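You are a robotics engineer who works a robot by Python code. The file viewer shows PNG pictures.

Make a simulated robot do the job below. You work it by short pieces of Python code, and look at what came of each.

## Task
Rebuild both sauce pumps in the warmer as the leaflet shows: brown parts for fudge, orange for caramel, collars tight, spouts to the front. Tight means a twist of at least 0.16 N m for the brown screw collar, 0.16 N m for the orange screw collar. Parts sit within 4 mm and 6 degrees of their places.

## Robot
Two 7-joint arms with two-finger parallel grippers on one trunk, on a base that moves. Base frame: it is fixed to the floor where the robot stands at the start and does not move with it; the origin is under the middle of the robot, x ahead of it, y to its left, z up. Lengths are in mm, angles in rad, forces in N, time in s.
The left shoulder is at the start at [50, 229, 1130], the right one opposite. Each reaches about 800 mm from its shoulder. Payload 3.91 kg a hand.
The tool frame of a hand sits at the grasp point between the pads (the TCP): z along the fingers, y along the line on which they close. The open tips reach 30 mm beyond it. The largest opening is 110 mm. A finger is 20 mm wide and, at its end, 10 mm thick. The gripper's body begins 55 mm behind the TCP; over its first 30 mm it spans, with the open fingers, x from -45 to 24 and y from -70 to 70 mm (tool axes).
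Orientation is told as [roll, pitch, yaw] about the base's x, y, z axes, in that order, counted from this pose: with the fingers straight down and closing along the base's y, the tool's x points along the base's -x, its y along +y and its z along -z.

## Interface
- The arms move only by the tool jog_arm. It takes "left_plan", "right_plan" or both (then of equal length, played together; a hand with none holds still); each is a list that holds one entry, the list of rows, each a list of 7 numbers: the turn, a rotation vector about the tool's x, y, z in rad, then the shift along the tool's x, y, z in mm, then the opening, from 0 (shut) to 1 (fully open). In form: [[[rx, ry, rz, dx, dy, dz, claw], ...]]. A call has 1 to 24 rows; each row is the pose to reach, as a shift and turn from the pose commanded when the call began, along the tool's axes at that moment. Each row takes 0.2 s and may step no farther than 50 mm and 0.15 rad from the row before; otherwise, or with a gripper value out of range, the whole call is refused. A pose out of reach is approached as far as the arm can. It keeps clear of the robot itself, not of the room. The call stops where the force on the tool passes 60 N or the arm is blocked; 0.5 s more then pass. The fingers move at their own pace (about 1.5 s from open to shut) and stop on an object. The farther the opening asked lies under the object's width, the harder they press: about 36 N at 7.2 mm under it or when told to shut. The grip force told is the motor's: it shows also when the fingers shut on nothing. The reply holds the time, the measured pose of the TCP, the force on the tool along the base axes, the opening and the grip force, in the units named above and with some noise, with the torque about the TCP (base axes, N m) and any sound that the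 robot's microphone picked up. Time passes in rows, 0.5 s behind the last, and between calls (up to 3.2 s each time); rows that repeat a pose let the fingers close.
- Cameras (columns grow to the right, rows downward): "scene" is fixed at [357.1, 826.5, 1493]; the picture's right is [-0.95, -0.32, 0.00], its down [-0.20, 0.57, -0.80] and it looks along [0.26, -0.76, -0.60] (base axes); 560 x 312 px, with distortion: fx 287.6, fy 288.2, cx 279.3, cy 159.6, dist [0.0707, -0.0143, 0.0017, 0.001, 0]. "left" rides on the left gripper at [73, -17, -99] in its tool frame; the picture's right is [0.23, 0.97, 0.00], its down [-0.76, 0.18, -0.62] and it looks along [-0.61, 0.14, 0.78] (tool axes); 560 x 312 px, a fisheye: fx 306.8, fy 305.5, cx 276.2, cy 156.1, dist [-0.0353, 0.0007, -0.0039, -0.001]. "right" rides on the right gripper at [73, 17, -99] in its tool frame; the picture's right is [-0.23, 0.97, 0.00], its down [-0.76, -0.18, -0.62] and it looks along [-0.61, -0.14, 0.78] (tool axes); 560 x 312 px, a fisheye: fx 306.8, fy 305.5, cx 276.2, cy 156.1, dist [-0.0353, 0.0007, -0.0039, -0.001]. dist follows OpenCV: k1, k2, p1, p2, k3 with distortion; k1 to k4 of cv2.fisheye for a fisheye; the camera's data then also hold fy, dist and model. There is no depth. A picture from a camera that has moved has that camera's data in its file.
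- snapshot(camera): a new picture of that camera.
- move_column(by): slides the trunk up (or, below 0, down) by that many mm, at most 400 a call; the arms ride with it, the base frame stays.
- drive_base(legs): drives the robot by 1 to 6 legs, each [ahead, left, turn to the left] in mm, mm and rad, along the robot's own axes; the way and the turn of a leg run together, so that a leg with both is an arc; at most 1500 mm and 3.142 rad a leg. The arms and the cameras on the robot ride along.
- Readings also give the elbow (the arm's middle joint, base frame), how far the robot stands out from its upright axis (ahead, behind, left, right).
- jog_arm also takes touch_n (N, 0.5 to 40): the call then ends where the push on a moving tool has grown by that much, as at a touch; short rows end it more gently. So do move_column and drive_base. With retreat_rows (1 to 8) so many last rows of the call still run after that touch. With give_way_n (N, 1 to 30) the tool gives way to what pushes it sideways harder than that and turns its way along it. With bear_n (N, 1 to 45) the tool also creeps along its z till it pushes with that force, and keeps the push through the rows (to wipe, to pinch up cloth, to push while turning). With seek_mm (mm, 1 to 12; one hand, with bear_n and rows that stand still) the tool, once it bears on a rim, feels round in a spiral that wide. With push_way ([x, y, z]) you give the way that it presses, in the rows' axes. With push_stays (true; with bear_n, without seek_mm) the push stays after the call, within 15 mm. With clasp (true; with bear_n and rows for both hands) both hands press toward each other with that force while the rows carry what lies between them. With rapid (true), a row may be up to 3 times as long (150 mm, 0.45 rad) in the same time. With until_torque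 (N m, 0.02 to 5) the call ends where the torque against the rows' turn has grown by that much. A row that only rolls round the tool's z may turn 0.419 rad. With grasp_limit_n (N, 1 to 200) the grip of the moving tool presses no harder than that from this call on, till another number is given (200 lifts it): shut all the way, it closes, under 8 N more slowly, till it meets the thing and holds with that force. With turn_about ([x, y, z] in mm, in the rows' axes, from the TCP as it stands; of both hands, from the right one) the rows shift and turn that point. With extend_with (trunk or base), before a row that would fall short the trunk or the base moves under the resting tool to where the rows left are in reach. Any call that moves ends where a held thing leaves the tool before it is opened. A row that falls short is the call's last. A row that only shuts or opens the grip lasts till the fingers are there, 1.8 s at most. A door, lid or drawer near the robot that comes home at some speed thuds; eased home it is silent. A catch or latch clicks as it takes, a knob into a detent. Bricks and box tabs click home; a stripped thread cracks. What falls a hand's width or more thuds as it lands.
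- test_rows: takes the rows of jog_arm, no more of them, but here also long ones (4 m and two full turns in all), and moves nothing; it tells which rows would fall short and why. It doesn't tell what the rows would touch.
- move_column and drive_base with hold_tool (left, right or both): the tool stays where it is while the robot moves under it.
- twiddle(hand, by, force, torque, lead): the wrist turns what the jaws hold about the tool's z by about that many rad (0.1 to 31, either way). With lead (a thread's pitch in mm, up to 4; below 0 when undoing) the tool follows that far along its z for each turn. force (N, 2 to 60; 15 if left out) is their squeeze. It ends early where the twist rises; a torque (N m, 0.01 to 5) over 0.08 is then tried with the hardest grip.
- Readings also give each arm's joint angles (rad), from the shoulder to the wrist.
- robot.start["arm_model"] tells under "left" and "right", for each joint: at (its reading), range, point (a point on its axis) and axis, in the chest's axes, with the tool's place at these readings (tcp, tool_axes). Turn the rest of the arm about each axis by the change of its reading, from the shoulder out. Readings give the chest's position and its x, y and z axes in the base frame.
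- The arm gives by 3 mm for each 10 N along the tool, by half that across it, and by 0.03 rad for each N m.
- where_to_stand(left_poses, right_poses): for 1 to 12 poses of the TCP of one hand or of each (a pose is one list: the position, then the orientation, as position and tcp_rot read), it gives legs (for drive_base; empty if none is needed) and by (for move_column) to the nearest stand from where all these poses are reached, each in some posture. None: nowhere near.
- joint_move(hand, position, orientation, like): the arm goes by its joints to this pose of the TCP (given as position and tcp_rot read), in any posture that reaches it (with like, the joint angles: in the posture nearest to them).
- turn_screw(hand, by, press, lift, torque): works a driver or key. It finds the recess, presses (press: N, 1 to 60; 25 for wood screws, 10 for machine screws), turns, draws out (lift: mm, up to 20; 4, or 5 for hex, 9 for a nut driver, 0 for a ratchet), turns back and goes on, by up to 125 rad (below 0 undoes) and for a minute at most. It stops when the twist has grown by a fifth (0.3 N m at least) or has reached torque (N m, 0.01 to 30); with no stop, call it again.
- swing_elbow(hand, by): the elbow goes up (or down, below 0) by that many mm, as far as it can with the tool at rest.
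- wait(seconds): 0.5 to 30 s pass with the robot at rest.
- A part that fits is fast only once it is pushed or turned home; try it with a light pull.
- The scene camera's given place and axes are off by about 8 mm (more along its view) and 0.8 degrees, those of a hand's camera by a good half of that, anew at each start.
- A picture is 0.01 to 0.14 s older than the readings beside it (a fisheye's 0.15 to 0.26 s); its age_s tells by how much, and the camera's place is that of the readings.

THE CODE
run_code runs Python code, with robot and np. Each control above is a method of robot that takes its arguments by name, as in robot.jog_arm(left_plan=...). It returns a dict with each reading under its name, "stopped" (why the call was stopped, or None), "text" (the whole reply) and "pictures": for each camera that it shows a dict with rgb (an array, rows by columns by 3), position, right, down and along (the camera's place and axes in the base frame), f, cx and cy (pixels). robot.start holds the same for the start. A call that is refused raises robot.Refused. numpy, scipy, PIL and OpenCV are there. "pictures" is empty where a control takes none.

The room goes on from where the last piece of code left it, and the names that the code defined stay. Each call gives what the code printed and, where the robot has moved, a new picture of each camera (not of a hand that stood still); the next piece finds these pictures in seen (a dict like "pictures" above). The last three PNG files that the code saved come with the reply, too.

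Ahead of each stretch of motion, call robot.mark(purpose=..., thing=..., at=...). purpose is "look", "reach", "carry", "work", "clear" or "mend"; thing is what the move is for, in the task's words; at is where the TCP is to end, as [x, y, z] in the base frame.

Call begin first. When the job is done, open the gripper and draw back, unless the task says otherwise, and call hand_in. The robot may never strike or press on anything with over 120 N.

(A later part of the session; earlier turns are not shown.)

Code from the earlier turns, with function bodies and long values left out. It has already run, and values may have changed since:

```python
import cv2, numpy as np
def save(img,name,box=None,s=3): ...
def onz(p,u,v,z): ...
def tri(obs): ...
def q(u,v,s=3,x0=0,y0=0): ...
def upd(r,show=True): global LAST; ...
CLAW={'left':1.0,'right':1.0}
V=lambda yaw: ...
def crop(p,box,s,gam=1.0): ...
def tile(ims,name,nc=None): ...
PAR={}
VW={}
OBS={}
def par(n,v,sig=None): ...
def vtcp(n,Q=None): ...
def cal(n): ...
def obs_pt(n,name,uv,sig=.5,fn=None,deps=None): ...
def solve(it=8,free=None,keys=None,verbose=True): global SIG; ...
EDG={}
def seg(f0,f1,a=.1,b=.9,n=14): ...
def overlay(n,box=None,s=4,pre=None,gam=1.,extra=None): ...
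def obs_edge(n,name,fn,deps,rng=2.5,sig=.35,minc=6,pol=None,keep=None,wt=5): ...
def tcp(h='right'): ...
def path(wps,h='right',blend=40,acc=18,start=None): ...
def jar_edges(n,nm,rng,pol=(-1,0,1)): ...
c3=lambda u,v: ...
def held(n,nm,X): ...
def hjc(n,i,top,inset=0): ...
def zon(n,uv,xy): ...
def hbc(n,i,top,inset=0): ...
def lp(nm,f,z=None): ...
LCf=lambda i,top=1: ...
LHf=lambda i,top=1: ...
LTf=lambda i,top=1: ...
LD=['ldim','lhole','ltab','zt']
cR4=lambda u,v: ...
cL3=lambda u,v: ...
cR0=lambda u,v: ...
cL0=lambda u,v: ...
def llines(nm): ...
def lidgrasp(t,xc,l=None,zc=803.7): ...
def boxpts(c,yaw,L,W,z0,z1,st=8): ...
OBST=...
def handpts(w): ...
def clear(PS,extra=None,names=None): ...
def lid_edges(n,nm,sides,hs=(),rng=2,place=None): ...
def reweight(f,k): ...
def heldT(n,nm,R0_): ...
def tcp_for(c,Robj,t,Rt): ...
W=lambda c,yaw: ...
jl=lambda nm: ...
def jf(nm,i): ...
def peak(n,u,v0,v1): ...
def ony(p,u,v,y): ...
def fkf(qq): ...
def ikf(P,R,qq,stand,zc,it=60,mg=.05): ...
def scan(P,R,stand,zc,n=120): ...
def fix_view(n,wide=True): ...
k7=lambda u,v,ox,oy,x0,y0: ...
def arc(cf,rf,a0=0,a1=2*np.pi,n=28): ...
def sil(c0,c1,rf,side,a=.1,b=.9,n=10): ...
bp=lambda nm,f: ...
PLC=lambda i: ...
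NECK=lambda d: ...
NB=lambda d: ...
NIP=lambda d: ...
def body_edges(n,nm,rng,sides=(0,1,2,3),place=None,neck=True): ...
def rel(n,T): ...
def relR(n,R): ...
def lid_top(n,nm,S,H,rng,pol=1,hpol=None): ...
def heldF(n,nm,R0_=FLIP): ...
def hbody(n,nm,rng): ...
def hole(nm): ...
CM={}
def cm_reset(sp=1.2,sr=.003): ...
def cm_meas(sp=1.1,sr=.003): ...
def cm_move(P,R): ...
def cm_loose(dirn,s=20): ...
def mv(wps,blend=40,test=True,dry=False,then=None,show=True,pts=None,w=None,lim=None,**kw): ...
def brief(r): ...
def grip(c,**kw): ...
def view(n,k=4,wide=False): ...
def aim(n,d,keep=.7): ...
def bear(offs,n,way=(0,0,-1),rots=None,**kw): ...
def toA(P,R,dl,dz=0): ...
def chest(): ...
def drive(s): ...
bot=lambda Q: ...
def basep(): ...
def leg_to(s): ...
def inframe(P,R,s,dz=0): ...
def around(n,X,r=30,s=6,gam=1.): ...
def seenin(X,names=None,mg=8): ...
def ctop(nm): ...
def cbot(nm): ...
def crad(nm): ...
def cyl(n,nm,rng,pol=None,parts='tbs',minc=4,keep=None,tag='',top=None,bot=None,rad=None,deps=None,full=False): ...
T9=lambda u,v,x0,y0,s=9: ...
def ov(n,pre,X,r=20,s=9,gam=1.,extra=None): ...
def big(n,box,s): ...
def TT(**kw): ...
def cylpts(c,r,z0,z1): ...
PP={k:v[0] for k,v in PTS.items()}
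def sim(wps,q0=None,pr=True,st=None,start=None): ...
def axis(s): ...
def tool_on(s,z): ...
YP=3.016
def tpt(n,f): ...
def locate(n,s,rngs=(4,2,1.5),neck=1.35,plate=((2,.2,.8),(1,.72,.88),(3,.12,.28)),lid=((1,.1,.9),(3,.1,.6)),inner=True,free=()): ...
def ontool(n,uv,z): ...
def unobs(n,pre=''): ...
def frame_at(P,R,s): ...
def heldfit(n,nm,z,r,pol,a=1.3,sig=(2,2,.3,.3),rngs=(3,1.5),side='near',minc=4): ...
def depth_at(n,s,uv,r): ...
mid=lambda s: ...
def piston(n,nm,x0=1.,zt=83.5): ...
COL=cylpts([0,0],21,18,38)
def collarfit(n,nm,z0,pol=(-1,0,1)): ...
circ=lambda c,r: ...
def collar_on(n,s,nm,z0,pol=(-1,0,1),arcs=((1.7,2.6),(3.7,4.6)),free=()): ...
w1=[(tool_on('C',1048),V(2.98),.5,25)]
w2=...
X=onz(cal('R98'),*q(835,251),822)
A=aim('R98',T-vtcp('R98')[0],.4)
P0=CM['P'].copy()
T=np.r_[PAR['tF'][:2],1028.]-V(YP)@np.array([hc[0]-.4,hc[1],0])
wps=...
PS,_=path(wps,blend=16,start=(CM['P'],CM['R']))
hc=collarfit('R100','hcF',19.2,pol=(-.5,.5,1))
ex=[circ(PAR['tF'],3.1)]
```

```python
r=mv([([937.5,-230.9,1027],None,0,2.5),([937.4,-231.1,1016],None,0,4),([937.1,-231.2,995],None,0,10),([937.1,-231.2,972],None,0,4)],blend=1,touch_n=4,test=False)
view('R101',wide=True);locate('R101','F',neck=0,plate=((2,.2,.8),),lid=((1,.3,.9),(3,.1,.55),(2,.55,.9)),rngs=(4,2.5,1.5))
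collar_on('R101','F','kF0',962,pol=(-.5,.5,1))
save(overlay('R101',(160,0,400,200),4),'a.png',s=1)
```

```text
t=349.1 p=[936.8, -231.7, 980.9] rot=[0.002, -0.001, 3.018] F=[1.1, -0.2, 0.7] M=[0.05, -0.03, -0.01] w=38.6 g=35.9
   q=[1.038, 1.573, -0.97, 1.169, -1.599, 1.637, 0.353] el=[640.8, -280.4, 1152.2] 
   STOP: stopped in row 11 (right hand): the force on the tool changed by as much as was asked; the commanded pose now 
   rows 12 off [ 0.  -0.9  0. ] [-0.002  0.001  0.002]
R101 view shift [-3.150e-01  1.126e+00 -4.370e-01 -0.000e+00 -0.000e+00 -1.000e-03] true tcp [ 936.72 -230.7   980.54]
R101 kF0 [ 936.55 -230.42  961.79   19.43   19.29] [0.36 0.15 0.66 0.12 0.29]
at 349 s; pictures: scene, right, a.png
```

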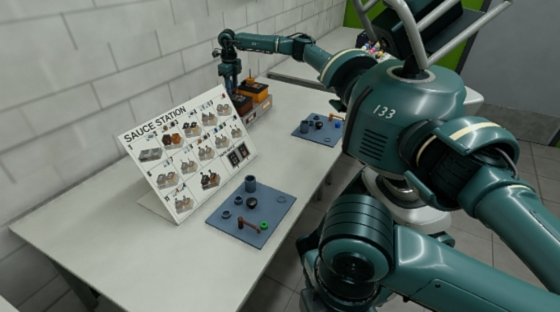

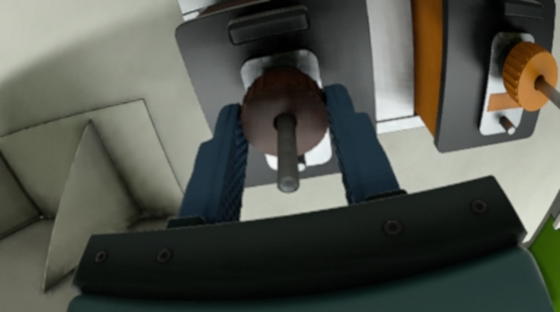

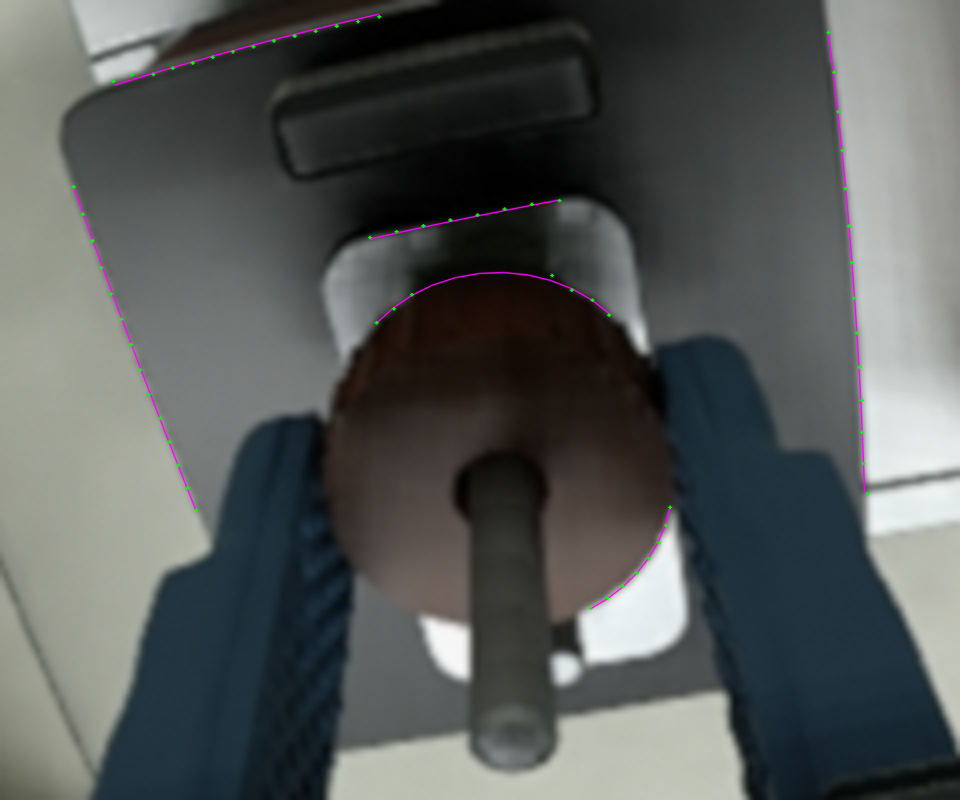

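```python
robot.mark(purpose='work',thing='brown screw collar',at=tool_on('F',975).tolist())
r=upd(robot.twiddle(hand='right',by=24,force=15,torque=.25,lead=2.),False);brief(r);print(r['text'].split('stops so far')[1])
cm_reset();CLAW['right']=r['right_gripper_width']/110
view('R102',wide=True);save(crop(VW['R102']['p'],(0,0,560,312),3,.9),'a.png',s=1)
```

```text
t=410.8 p=[937.3, -231.4, 975.9] rot=[-0.006, -0.008, 0.743] F=[-0.7, 0.0, 0.7] M=[-0.02, -0.04, -0.01] w=60.3 g=0.0
   q=[0.482, 1.6, -0.468, 1.185, -1.553, 1.583, 2.634] el=[641.7, -281.9, 1158.3] 
   fingers rolled: 17.977 
   strokes: 7
: 2
fingers rolled: 17.977
strokes: 7
at 411 s; pictures: scene, right, a.png
```

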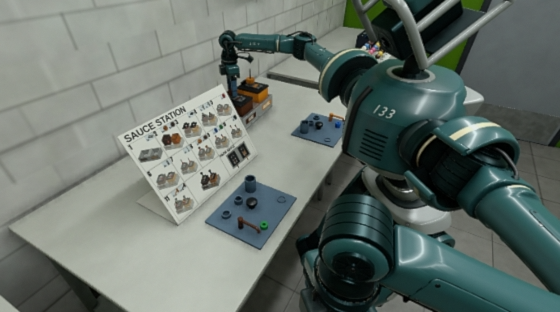

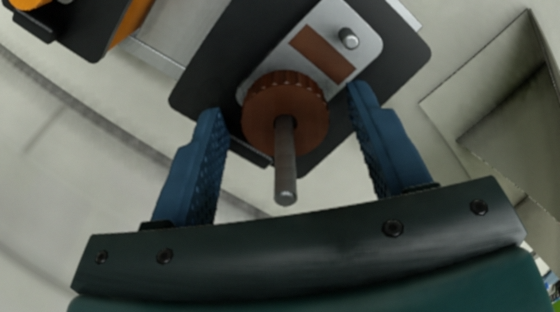

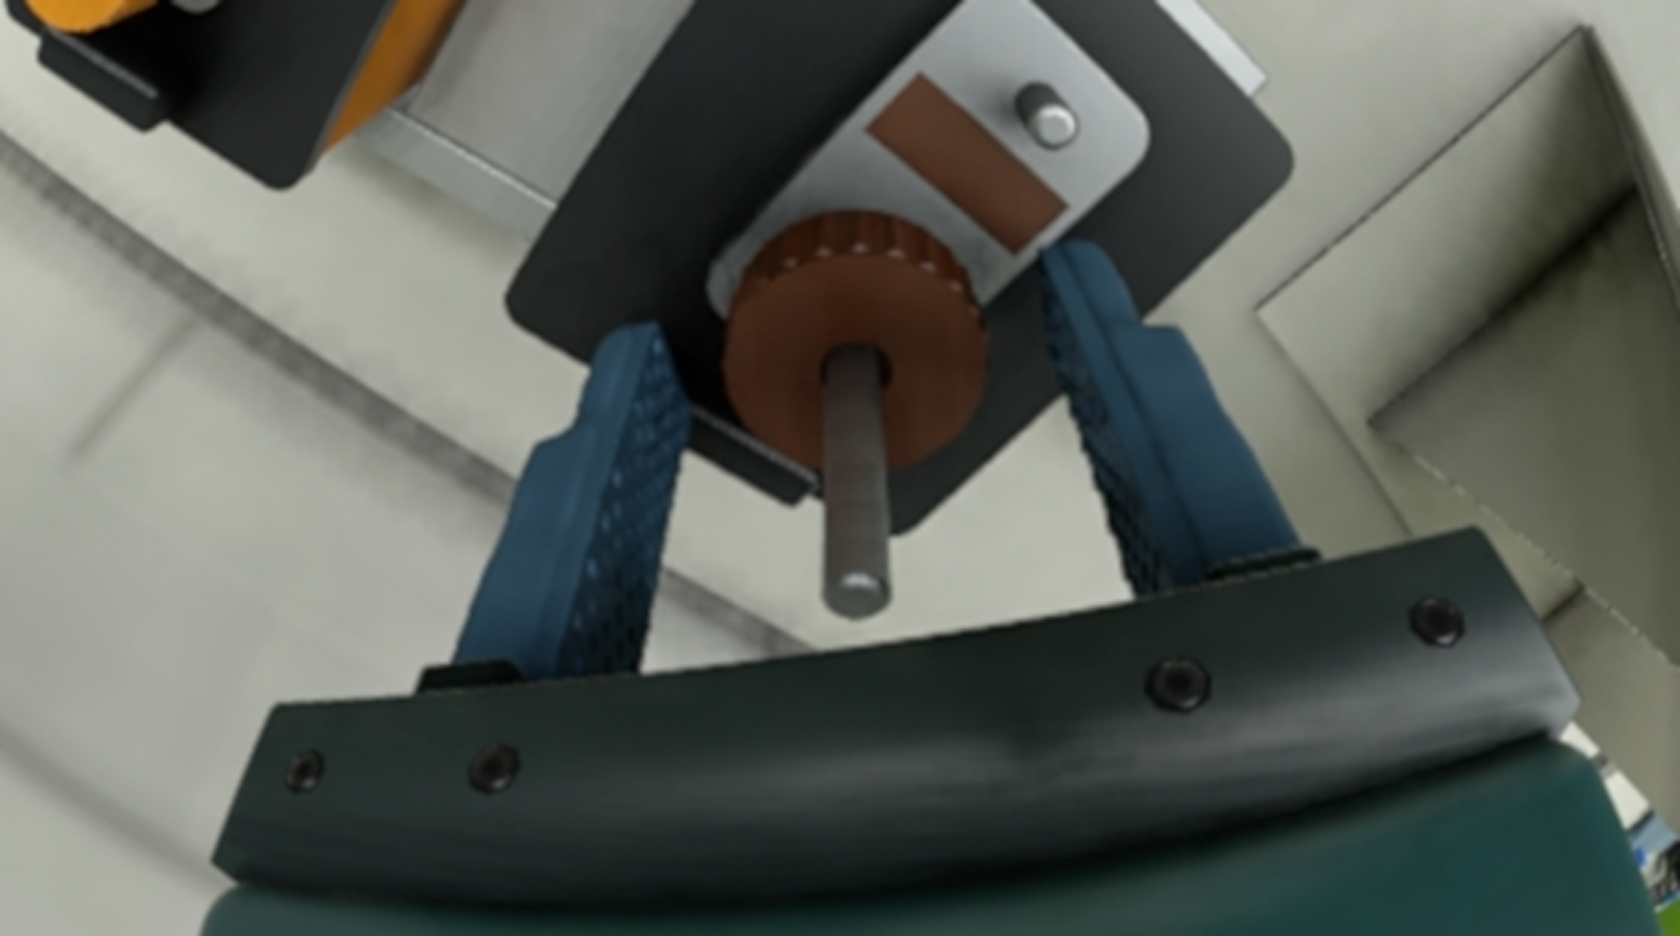

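```python
r=upd(robot.twiddle(hand='right',by=12,force=15,torque=.25,lead=2.),False);brief(r);print(r['text'].split('stops so far')[1])
cm_reset();CLAW['right']=r['right_gripper_width']/110
view('R103',wide=True);save(crop(VW['R103']['p'],(0,0,560,312),3,.9),'a.png',s=1)
```

```text
t=445.0 p=[937.5, -233.7, 976.5] rot=[0.002, 0.013, -2.687] F=[-0.1, 0.4, -1.7] M=[0.01, 0.01, 0.0] w=60.2 g=0.0
   q=[0.403, 1.607, -0.403, 1.178, -1.539, 1.571, -0.225] el=[634.5, -282.0, 1160.7] 
   STOP: the twist at the wrist rose to the torque asked for 
   fingers rolled: 3.299 
   strokes: 4
: 2
fingers rolled: 3.299
strokes: 4
stopped: the twist at the wrist rose to the torque asked for
at 445 s; pictures: scene, right, a.png
```

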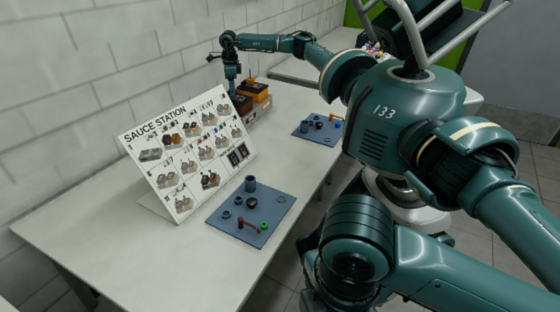

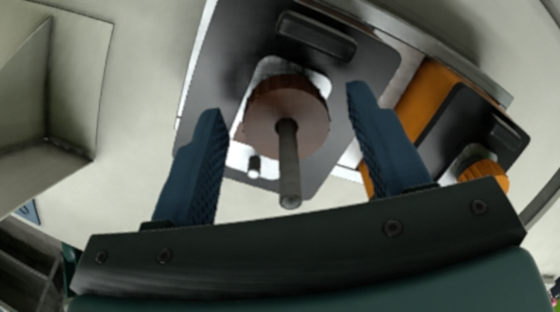

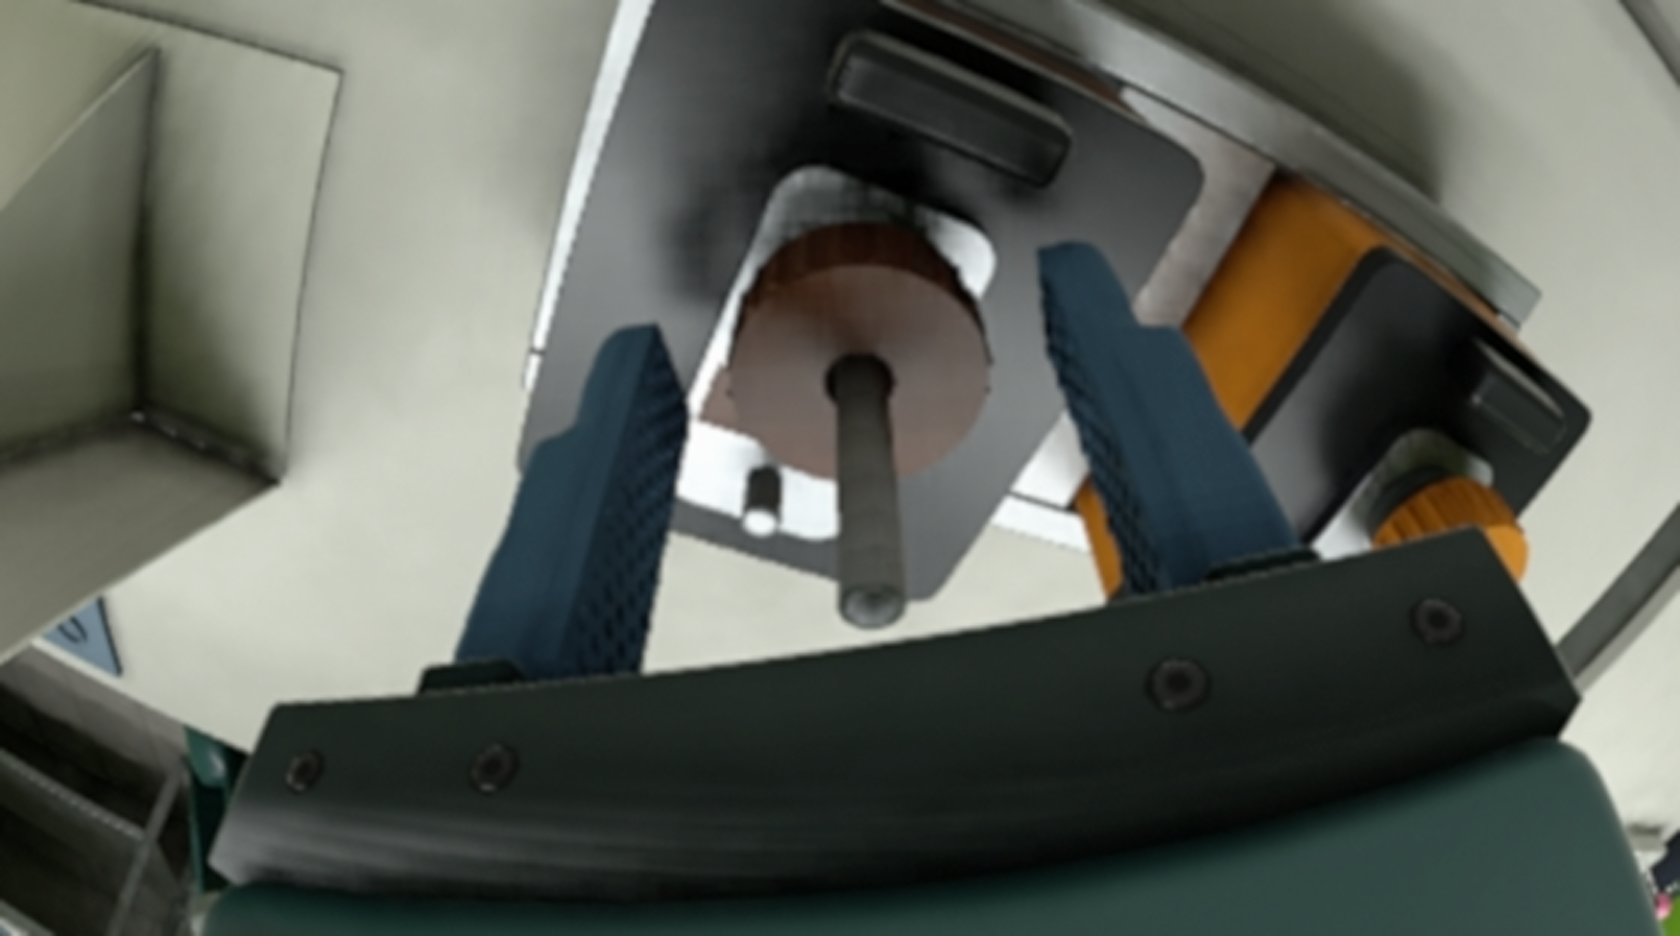

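```python
robot.mark(purpose='clear',thing='brown screw collar',at=tool_on('F',1048).tolist())
r=mv([(np.r_[CM['P'][:2],995],None,.54,20),(tool_on('F',1048),V(3.2),.5,40)],blend=10)
view('R104',wide=True);save(crop(VW['R104']['p'],(0,0,560,312),3,.9),'a.png',s=1)
```

```text
t=446.9 p=[936.8, -230.6, 1050.9] rot=[0.0, 0.001, -3.078] F=[-0.2, -0.2, -0.3] M=[0.03, 0.02, -0.04] w=55.6 g=0.1
   q=[0.7, 1.45, -0.223, 1.129, -1.878, 1.957, 0.124] el=[657.7, -265.3, 1129.7]
   rows 7 off [ 0.1 -0.2  1.8] [ 0.    -0.001  0.005]
at 447 s; pictures: scene, right, a.png
```

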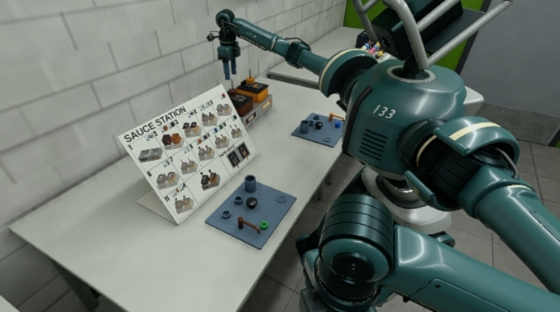

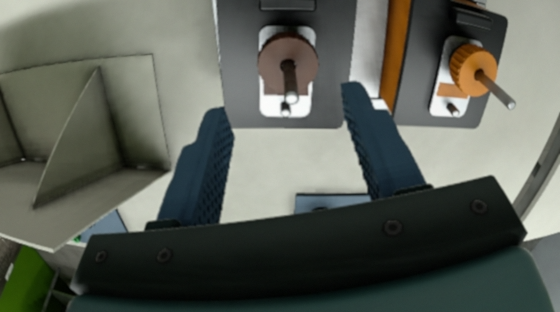

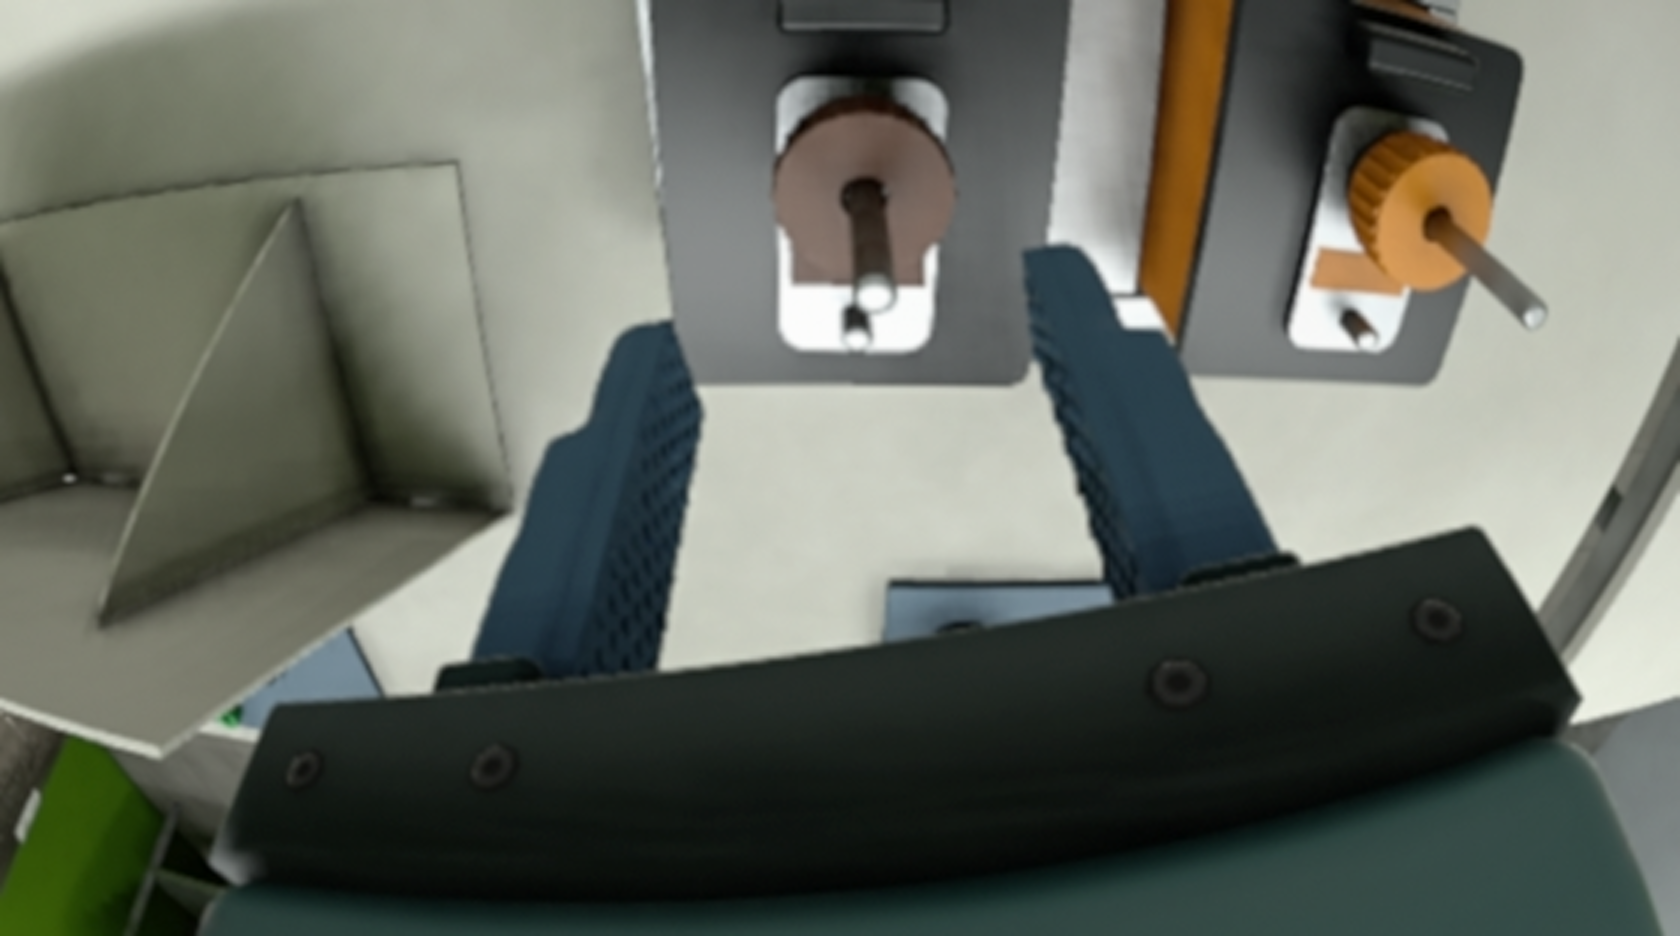

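```python
def plate_edges(n,nm,S,rng):
    for i,a,b in S: obs_edge(n,nm+'p%d_%.2f'%(i,a),seg(bp(nm,PLC(i)),bp(nm,PLC((i+1)%4)),a,b,8),[nm,'bdim'],rng,pol=-1,minc=5,wt=4)
def collar_edges(n,nm,rng,arcs,pol,bot=(-.8,.8)):
    for i,(a,b) in enumerate(arcs): obs_edge(n,nm+'t%d'%i,arc(ctop(nm),crad(nm),a,b,8),[nm],rng,pol=pol,minc=4,wt=4)
    if bot: obs_edge(n,nm+'b',arc(cbot(nm),lambda Q:Q[nm][3]+.2,*bot,12),[nm],rng,pol=pol,minc=4,wt=6)
par('pF2',PAR['pF'],[3,3,.08,.2]);par('lF2',PAR['lF'],[3,3,.05,.2]);PAR['pF2'][2]=-.16;PAR['lF2'][2]=-.15
for n in ('R96',): unobs(n,'pC');unobs(n,'lC');unobs(n,'kC')
obs_pt('R104','pFn',q(857,337),.5,bp('pF2',NIP),['pF2','bdim']);obs_pt('R103','pFn',q(761,522),.5,bp('pF2',NIP),['pF2','bdim'])
obs_pt('R104','pCn',q(1368,338),.5,bp('pC',NIP),['pC','bdim']);obs_pt('R96','pCn',q(915,527),.5,bp('pC',NIP),['pC','bdim']);obs_pt('R97','pCn',q(895,333),.5,bp('pC',NIP),['pC','bdim'])
obs_pt('R97','pFn',q(402,452),.5,bp('pF',NIP),['pF','bdim'])
FREE=['pF2','lF2','pC','lC','v_R96','v_R97','v_R103','v_R104']
solve(free=['v_R97','v_R104','v_R103','pF2'],verbose=False)
par('kF',[*PAR['pF2'][:2],956.5,19.55,19.3],[2,2,3,.1,.2]);par('kC',[*PAR['pC'][:2],956.5,19.55,19.3],[2,2,3,.1,.2])
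OP=(-1,0,1);BP=(-.5,.5,1)
for rng in (4,2.5,1.5):
    plate_edges('R104','pF2',[(2,.25,.75),(1,.12,.3),(3,.7,.88),(0,.15,.3),(0,.7,.85),(1,.82,.9),(3,.1,.18)],rng);lid_top('R104','lF2',[(0,.1,.9),(1,.45,.9),(3,.1,.5)],[],rng)
    plate_edges('R104','pC',[(2,.25,.7),(3,.12,.88),(0,.15,.4)],rng);lid_top('R104','lC',[(0,.3,.9),(1,.08,.25),(1,.75,.9)],[],rng)
    plate_edges('R103','pF2',[(3,.1,.6),(0,.2,.35),(0,.65,.75),(2,.15,.35)],rng);lid_top('R103','lF2',[(1,.1,.35),(1,.68,.9),(0,.35,.7),(2,.1,.22)],[],rng)
    plate_edges('R97','pC',[(2,.25,.75),(1,.12,.28),(3,.72,.88),(0,.15,.35),(0,.7,.85)],rng);lid_top('R97','lC',[(0,.1,.8),(3,.1,.9)],[],rng)
    plate_edges('R97','pF',[(0,.2,.8),(1,.12,.88)],rng);obs_edge('R97','pFin',arc(bp('pF',NECK),lambda Q:Q['bdim'][1],-1.6,1.6,16),['pF','bdim'],min(rng,2),pol=1,wt=6)
    plate_edges('R96','pC',[(1,.12,.4),(0,.7,.85),(2,.2,.8),(3,.75,.88),(3,.12,.2)],rng);lid_top('R96','lC',[(1,.55,.9),(3,.1,.45),(2,.7,.9),(0,.55,.8)],[],rng)
    plate_edges('R100','pC',[(2,.25,.7),(3,.12,.88),(0,.15,.4)],rng)
    solve(free=FREE,verbose=False)
for rng in (4,2.5,1.5):
    collar_edges('R104','kF',rng,((1.3,2.),(4.3,5.)),BP);collar_edges('R103','kF',rng,((1.7,2.7),(3.6,4.6)),BP,None)
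    collar_edges('R97','kC',rng,((1.4,2.1),(4.2,4.9)),OP);collar_edges('R96','kC',rng,((1.6,2.1),(3.9,4.7)),OP)
    collar_edges('R104','kC',rng,((1.8,2.6),(3.6,4.6)),OP);collar_edges('R100','kC',rng,((1.8,2.6),(3.6,4.6)),OP)
    solve(free=['kF','kC'],verbose=False)
for k in ['pF','pF2','lF','lF2','pC','lC','kF','kC']: print(k,np.array2string(PAR[k],precision=3,suppress_small=True))
save(overlay('R104',(200,0,540,140),5),'a.png',s=1);tile([overlay('R103',(160,0,440,220),3),overlay('R97',(60,0,380,220),3)[:,:840]],'b.png',2)
```

```text
pF [ 936.829 -230.924   -0.126  950.162]
pF2 [ 934.284 -233.004   -0.173  950.105]
lF [ 924.342 -229.29    -0.134  919.619]
lF2 [ 922.969 -229.07    -0.155  919.633]
pC [ 916.012 -382.332   -0.151  949.566]
lC [ 904.58  -380.113   -0.158  919.84 ]
kF [ 933.92  -233.1    956.053   19.524   19.223]
kC [ 916.369 -382.441  957.237   19.463   18.942]
at 447 s; pictures: a.png, b.png
```

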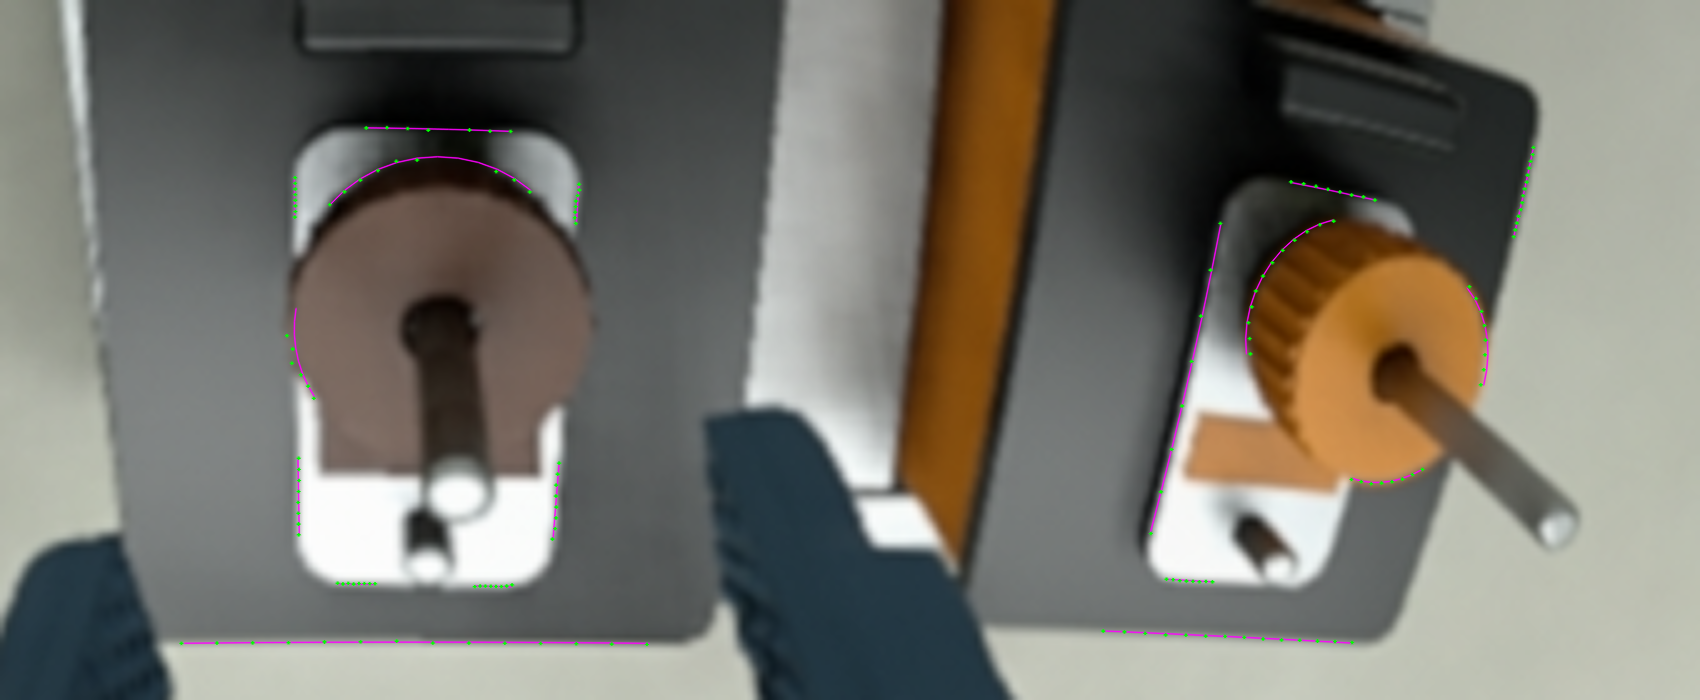

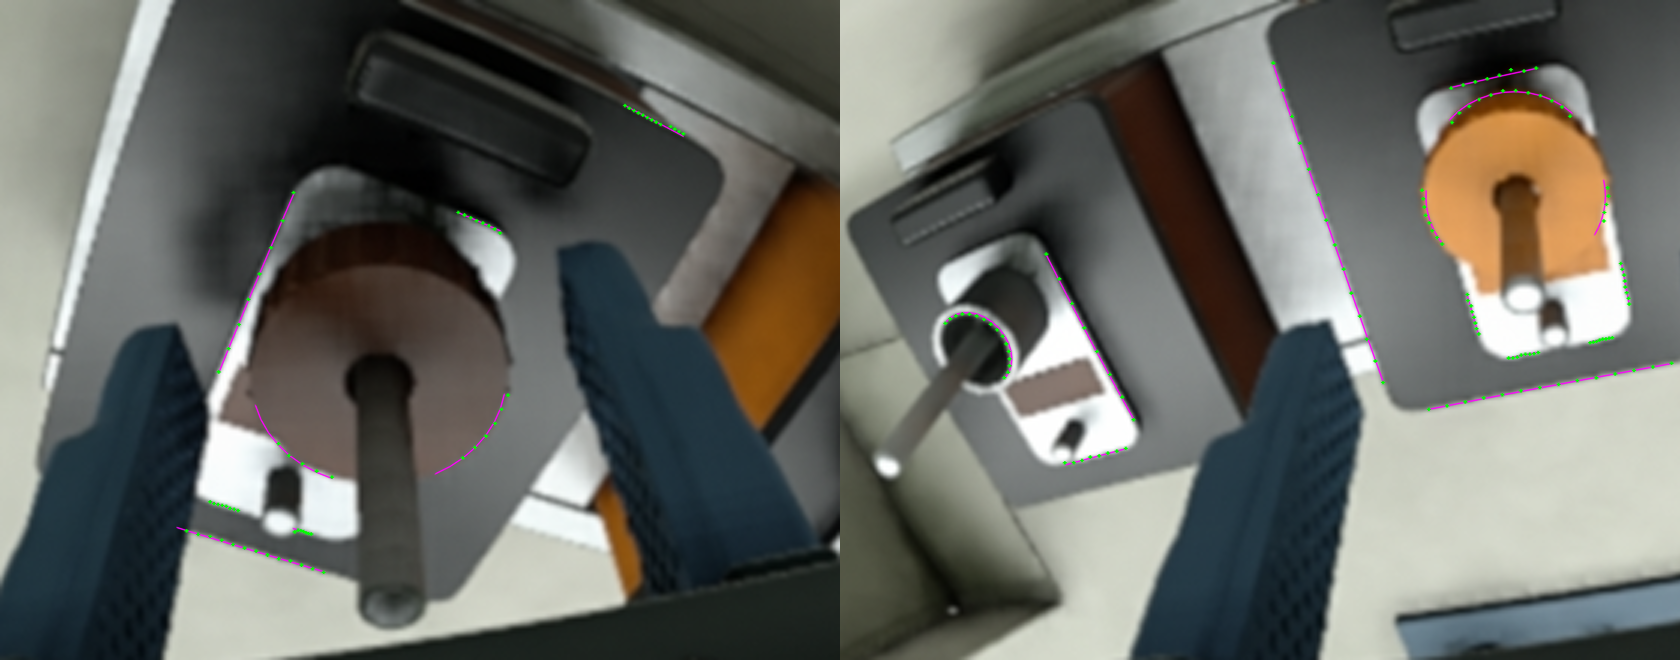

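```python
def retire(*names):
    for k in [k for k in OBS if any(n in OBS[k][0] for n in names)]: OBS.pop(k);EDG.pop(k,None)
PAR['lF2'][1]=-230.6
for rng in (4,2.5,1.5):
    for i,a,b in ((1,.5,.9),(3,.1,.5)): obs_edge('R104','lF2s%d'%i,seg(lp('lF2',LCf(i)),lp('lF2',LCf((i+1)%4)),a,b),['lF2']+LD,rng,pol=1)
    lid_top('R103','lF2',[(1,.1,.35),(1,.68,.9),(3,.1,.8)],[],rng);solve(free=['lF2'],verbose=False)
print(PAR['lF2'].round(3),hole('lF2'))
a,b=PAR['pF2'].copy(),PAR['lF2'].copy();retire('pF','lF','tF','tC');par('pF',a,[1,1,.02,.3]);par('lF',b,[1,1,.02,.3])
par('tF',[*a[:2],1002.8],[5,5,1.5]);par('tC',[*PAR['pC'][:2],1002.3],[5,5,1.5])
for n,uv in {'R103':q(872,604),'R104':q(875,293)}.items(): obs_pt(n,'tF',uv,.4)
for n,uv in {'R96':q(868,598),'R97':q(864,293),'R104':q(1536,316)}.items(): obs_pt(n,'tC',uv,.4)
solve(free=['tF','tC'],verbose=False);print(PAR['tF'].round(2),PAR['tC'].round(2))
OBST['pumpF']=cylpts(axis('F'),20.5,920,957);OBST['rodF']=cylpts(PAR['tF'],5,950,1004)
for s,vs,pol in (('F',['R4','R6','R7','R54','R55','R75','L3'],(.5,-1,.6)),('C',['R0','R14','R15','R46','R59','R60','R81','R88','R89'],(1,.3,-1))):
    par('n'+s,[*PP['ring'+s],10.5,14 if s=='F' else 24],[3,3,2,2,3]);par('nh'+s,[4.6],[1])
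    for rng in (2.5,1.5):
        for n in vs:
            obs_edge(n,'n'+s+'h',arc(ctop('n'+s),lambda Q,s=s:Q['nh'+s][0],n=14),['n'+s,'nh'+s],rng,pol=1,minc=8,wt=8)
            obs_edge(n,'n'+s+'t',arc(ctop('n'+s),crad('n'+s),1.7,2*np.pi-1.7,16),['n'+s],rng,pol=pol,minc=4,wt=5)
        solve(free=['n'+s,'nh'+s],verbose=False)
    print(PAR['n'+s].round(2),PAR['nh'+s].round(2))
tile([ov(n,'nF',PAR['nF'][:3],30,6) for n in ['R6','R7','R54','R55','R75']]+[ov(n,'nC',PAR['nC'][:3],30,6) for n in ['R15','R59','R60','R88','R89']],'a.png',5)
```

```text
[ 9.22961e+02 -2.30792e+02 -1.63000e-01  9.19850e+02] [ 934.90054619 -232.75777061  919.84997123]
[ 933.81 -233.74 1001.93] [ 916.14 -382.89 1002.55]
[577.81 311.36 818.15  12.03  14.  ] [4.47]
[ 471.57 -338.78  827.09   12.12   24.  ] [4.49]
at 447 s; pictures: a.png
```

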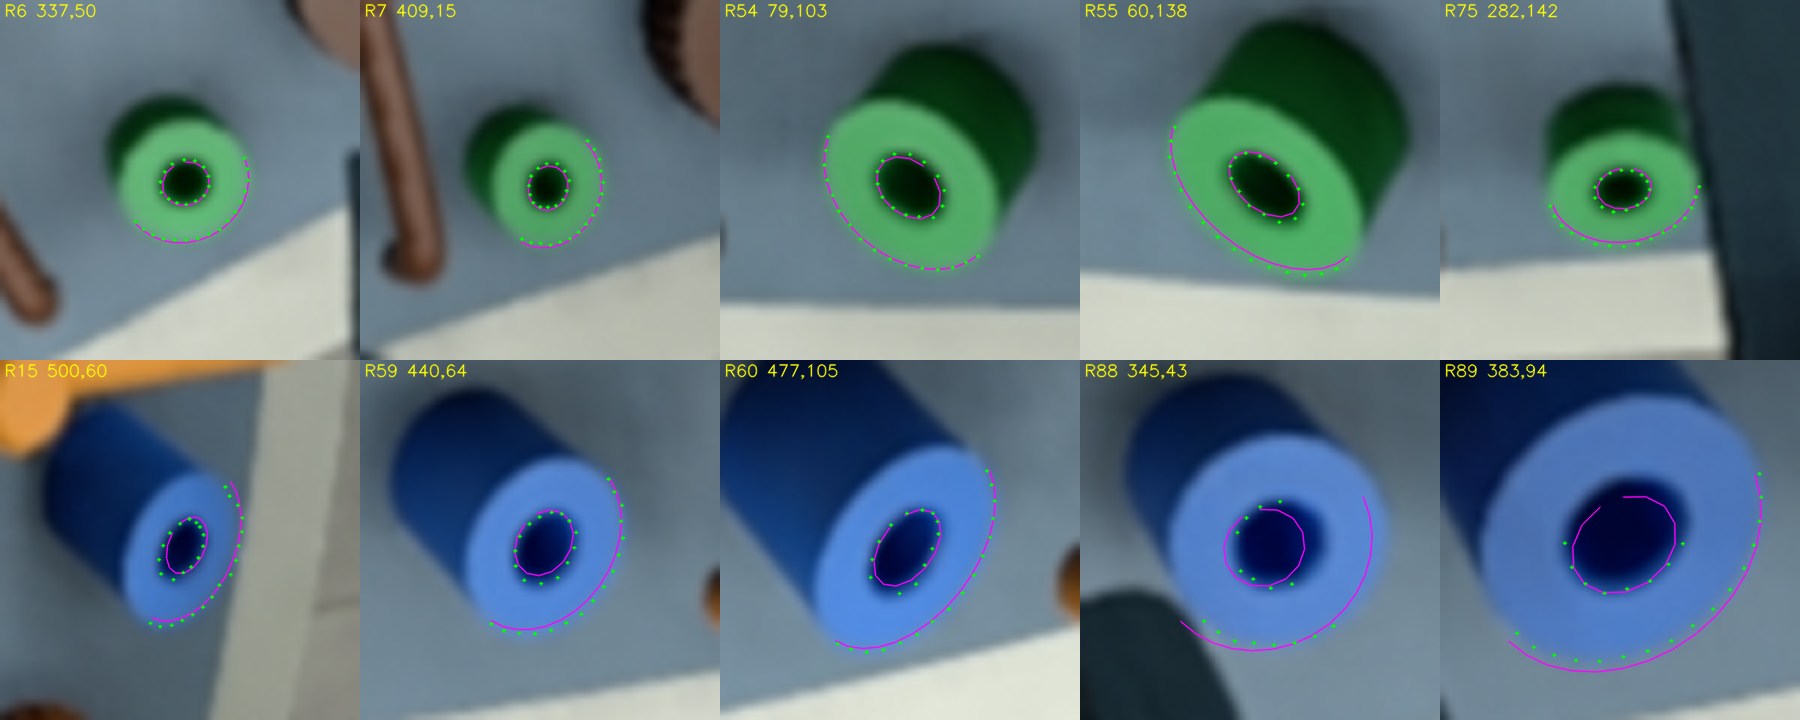

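```python
def spv(n,s,r=55,sc=5):
    X=PP['spout'+s]+[-28,5,-12];return around(n,X,r,sc,.75)
tile([spv(n,'F',55,4) for n in ['R6','R8','R54','R55','R75','R98','R99','R36']],'a.png',4)
tile([spv(n,'C',55,4) for n in ['R14','R15','R43','R46','R59','R64','R88','R89']],'b.png',4)
```

```text
at 447 s; pictures: a.png, b.png
```

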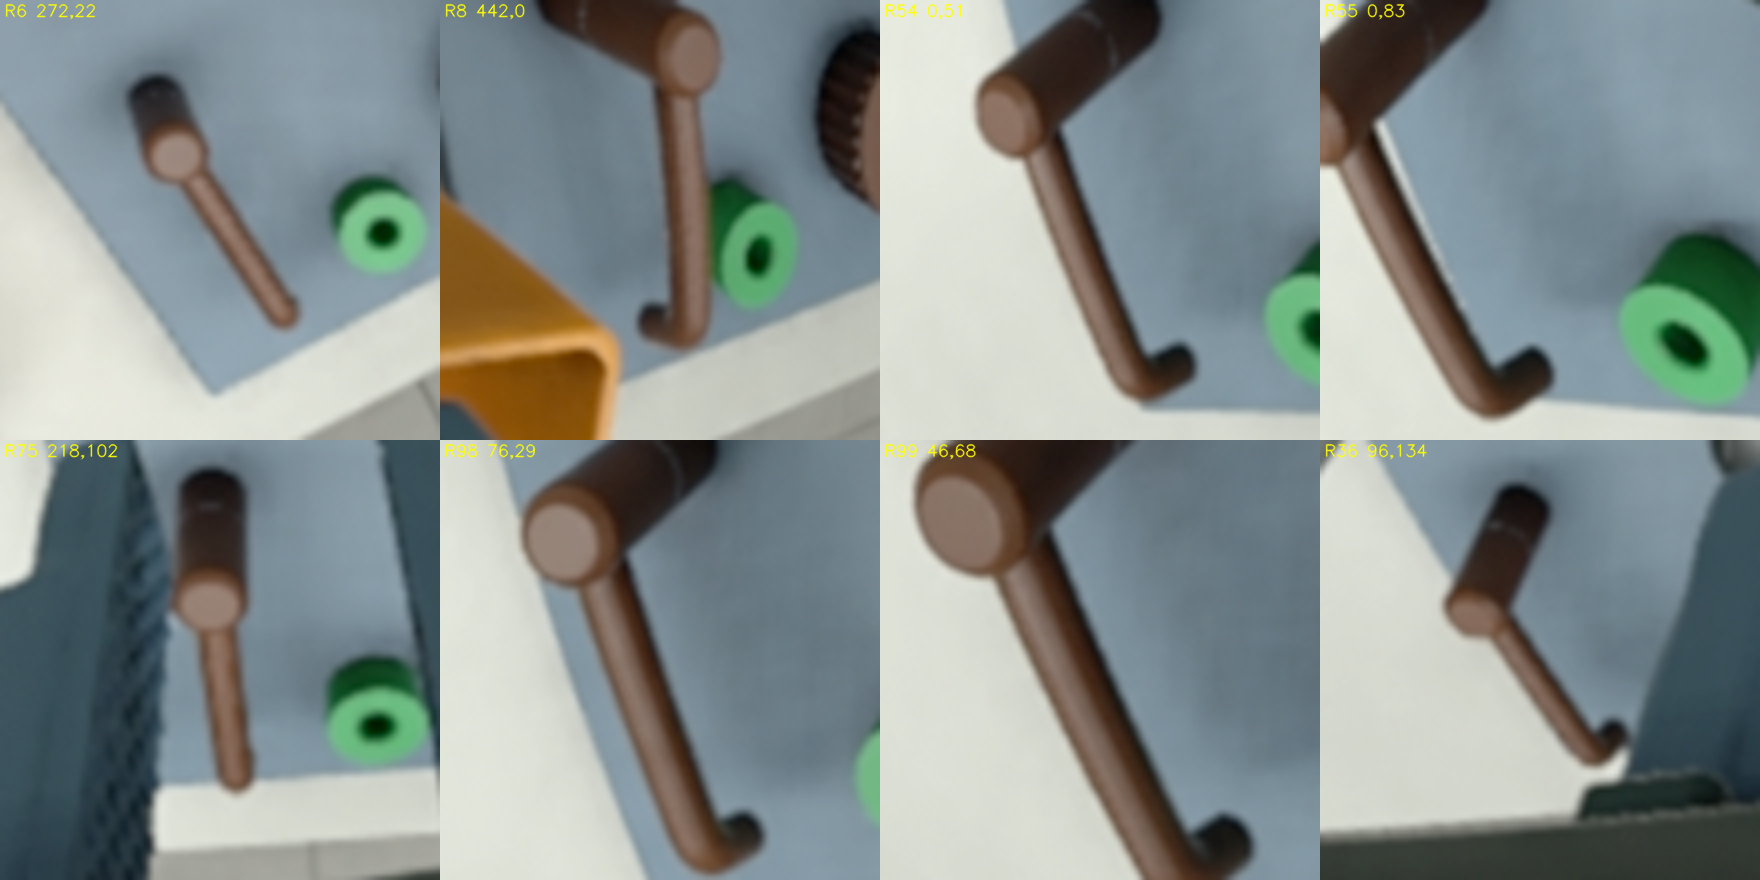

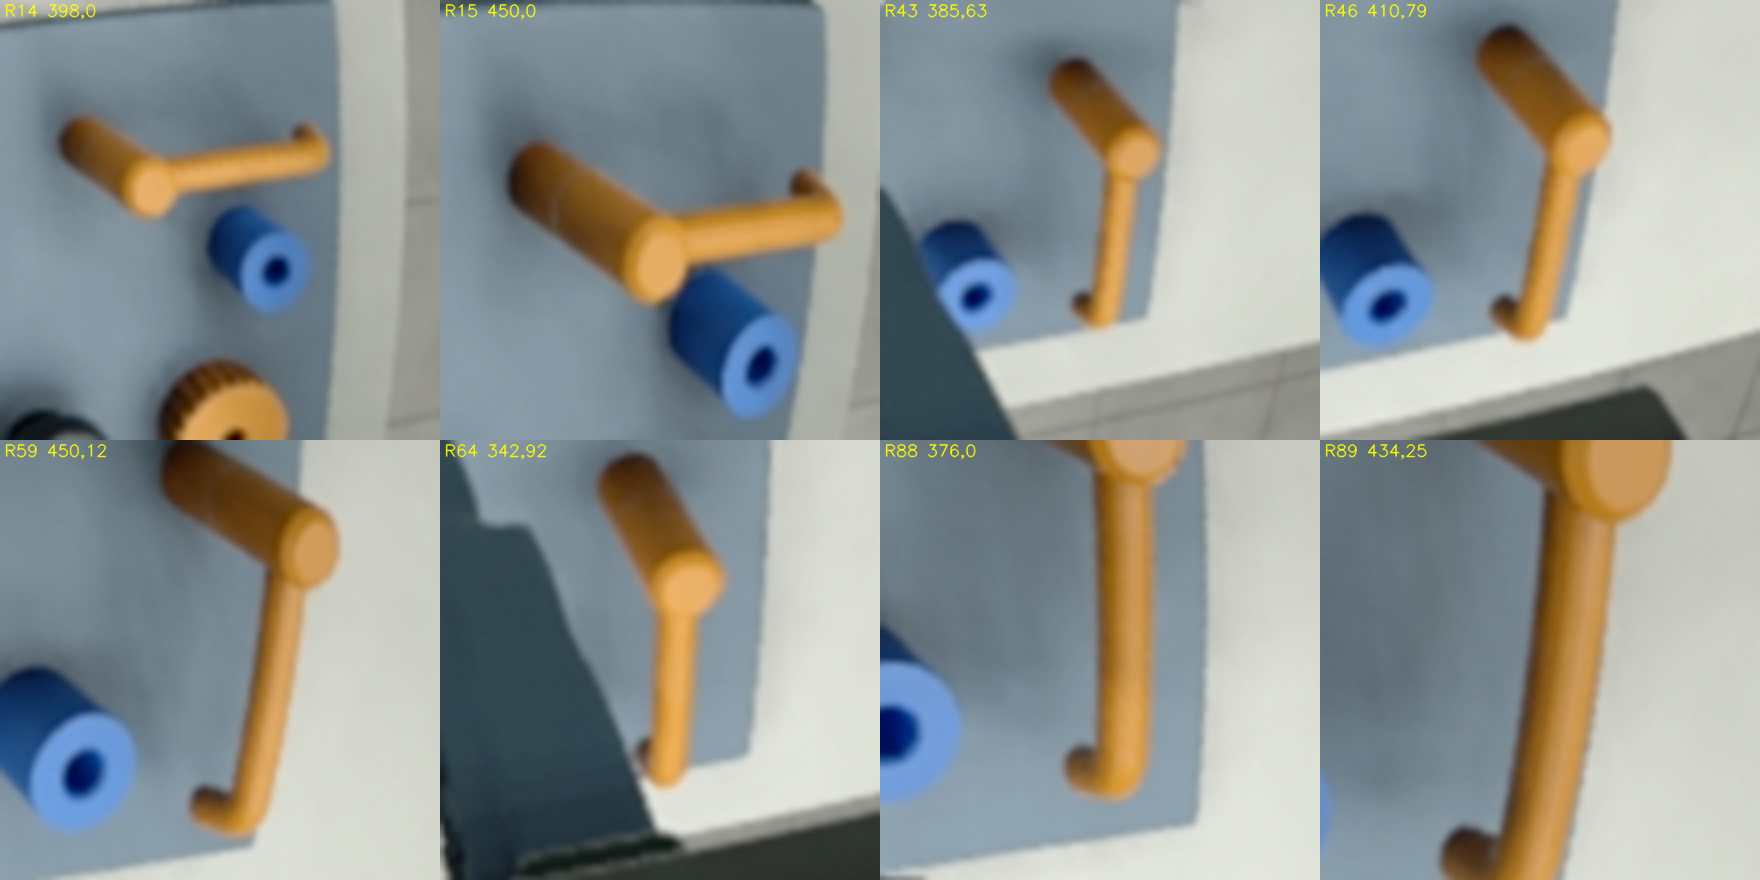

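```python
OF={'R6':(272,22),'R8':(442,0),'R54':(0,51),'R55':(0,83),'R75':(218,102),'R98':(76,29),'R99':(46,68),'R36':(96,134),'R14':(398,0),'R15':(450,0),'R43':(385,63),'R46':(410,79),'R59':(450,12),'R64':(342,92),'R88':(376,0)}
def T4(**kw): return tri([(cal(n),*q(u,v,4,*OF[n])) for n,(u,v) in kw.items()])
SP={}
SP['topF']=T4(R6=(176,156),R8=(253,57),R54=(126,120),R75=(209,167),R98=(123,101),R99=(80,84),R36=(155,174))
SP['elbF']=T4(R6=(281,311),R8=(246,328),R54=(257,378),R55=(170,395),R75=(236,335),R98=(268,405),R36=(273,310))
SP['nozF']=T4(R8=(215,321),R54=(297,362),R55=(213,368),R98=(301,393),R36=(291,293))
SP['topC']=T4(R14=(153,192),R15=(221,265),R43=(255,157),R46=(263,150),R59=(314,111),R64=(250,146))
SP['elbC']=T4(R14=(314,153),R15=(383,215),R43=(222,314),R46=(209,324),R59=(243,375),R64=(226,329),R88=(241,333))
SP['nozC']=T4(R14=(305,137),R15=(365,185),R43=(206,304),R46=(186,310),R59=(206,364),R88=(203,328))
for k,v in SP.items(): print(k,v)
SP={k:v[0] for k,v in SP.items()}
for s in 'FC':
    d=SP['elb'+s]-SP['top'+s];print(s,np.linalg.norm(d[:2]),np.arctan2(-d[1],-d[0]))
    a=SP['top'+s]-[0,0,7];e=SP['elb'+s]
    OBST['spout'+s]=np.r_[cylpts(SP['top'+s],7.5,802,845),cylpts(e,4,815,e[2]+4),np.concatenate([cylpts(a+(e-a)*t,4,(a+(e-a)*t)[2]-4,(a+(e-a)*t)[2]+4) for t in np.linspace(0,1,14)])]
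    OBST['ring'+s]=cylpts(PAR['n'+s],12,802,PAR['n'+s][2])
for s,zz,ys in (('F',840.5,(3.1,3.6,3.9,4.2,4.5)),('C',845,(2.96,2.6,2.3,3.3,3.6))):
    for y in ys: print(s,y,end=' ');clear([(np.r_[PAR['n'+s][:2],zz],V(y),.31)],names=['spout'+s,'knob'+s])
```

```text
topF (array([641.4, 335.3, 843.3]), [0.7, 0.4, 0.9, 1.3, 1.5, 0.8, 1.9])
elbF (array([585.3, 345.2, 833.1]), [1.1, 0.5, 0.1, 1.0, 0.6, 0.7, 1.5])
nozF (array([580.2, 346.4, 821.4]), [0.3, 0.4, 0.6, 0.7, 1.0])
topC (array([ 513.6, -383.7,  845.7]), [0.6, 1.0, 0.8, 0.6, 1.0, 0.9])
elbC (array([ 457.5, -374.2,  835.4]), [0.4, 1.8, 0.4, 0.5, 1.6, 0.1, 1.7])
nozC (array([ 452. , -373.4,  822.8]), [0.5, 0.7, 1.1, 0.2, 1.1, 0.4])
F 56.96683245538585 -0.17467219900823924
C 56.89868188279938 -0.16774907606061681
F 3.1 1 {'knobF': (51, 0), 'spoutF': (2, 0)}
F 3.6 1 {'knobF': (45, 0), 'spoutF': (8, 0)}
F 3.9 1 {'knobF': (46, 0), 'spoutF': (15, 0)}
F 4.2 1 {'knobF': (45, 0), 'spoutF': (20, 0)}
F 4.5 1 {'knobF': (46, 0), 'spoutF': (22, 0)}
C 2.96 1 {'knobC': (49, 0), 'spoutC': (5, 0)}
C 2.6 1 {'knobC': (42, 0), 'spoutC': (3, 0)}
C 2.3 1 {'knobC': (41, 0), 'spoutC': (5, 0)}
C 3.3 1 {'knobC': (58, 0), 'spoutC': (3, 0)}
C 3.6 1 {'knobC': (64, 0), 'spoutC': (4, 0)}
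at 447 s; pictures: none, as the robot has not moved
```

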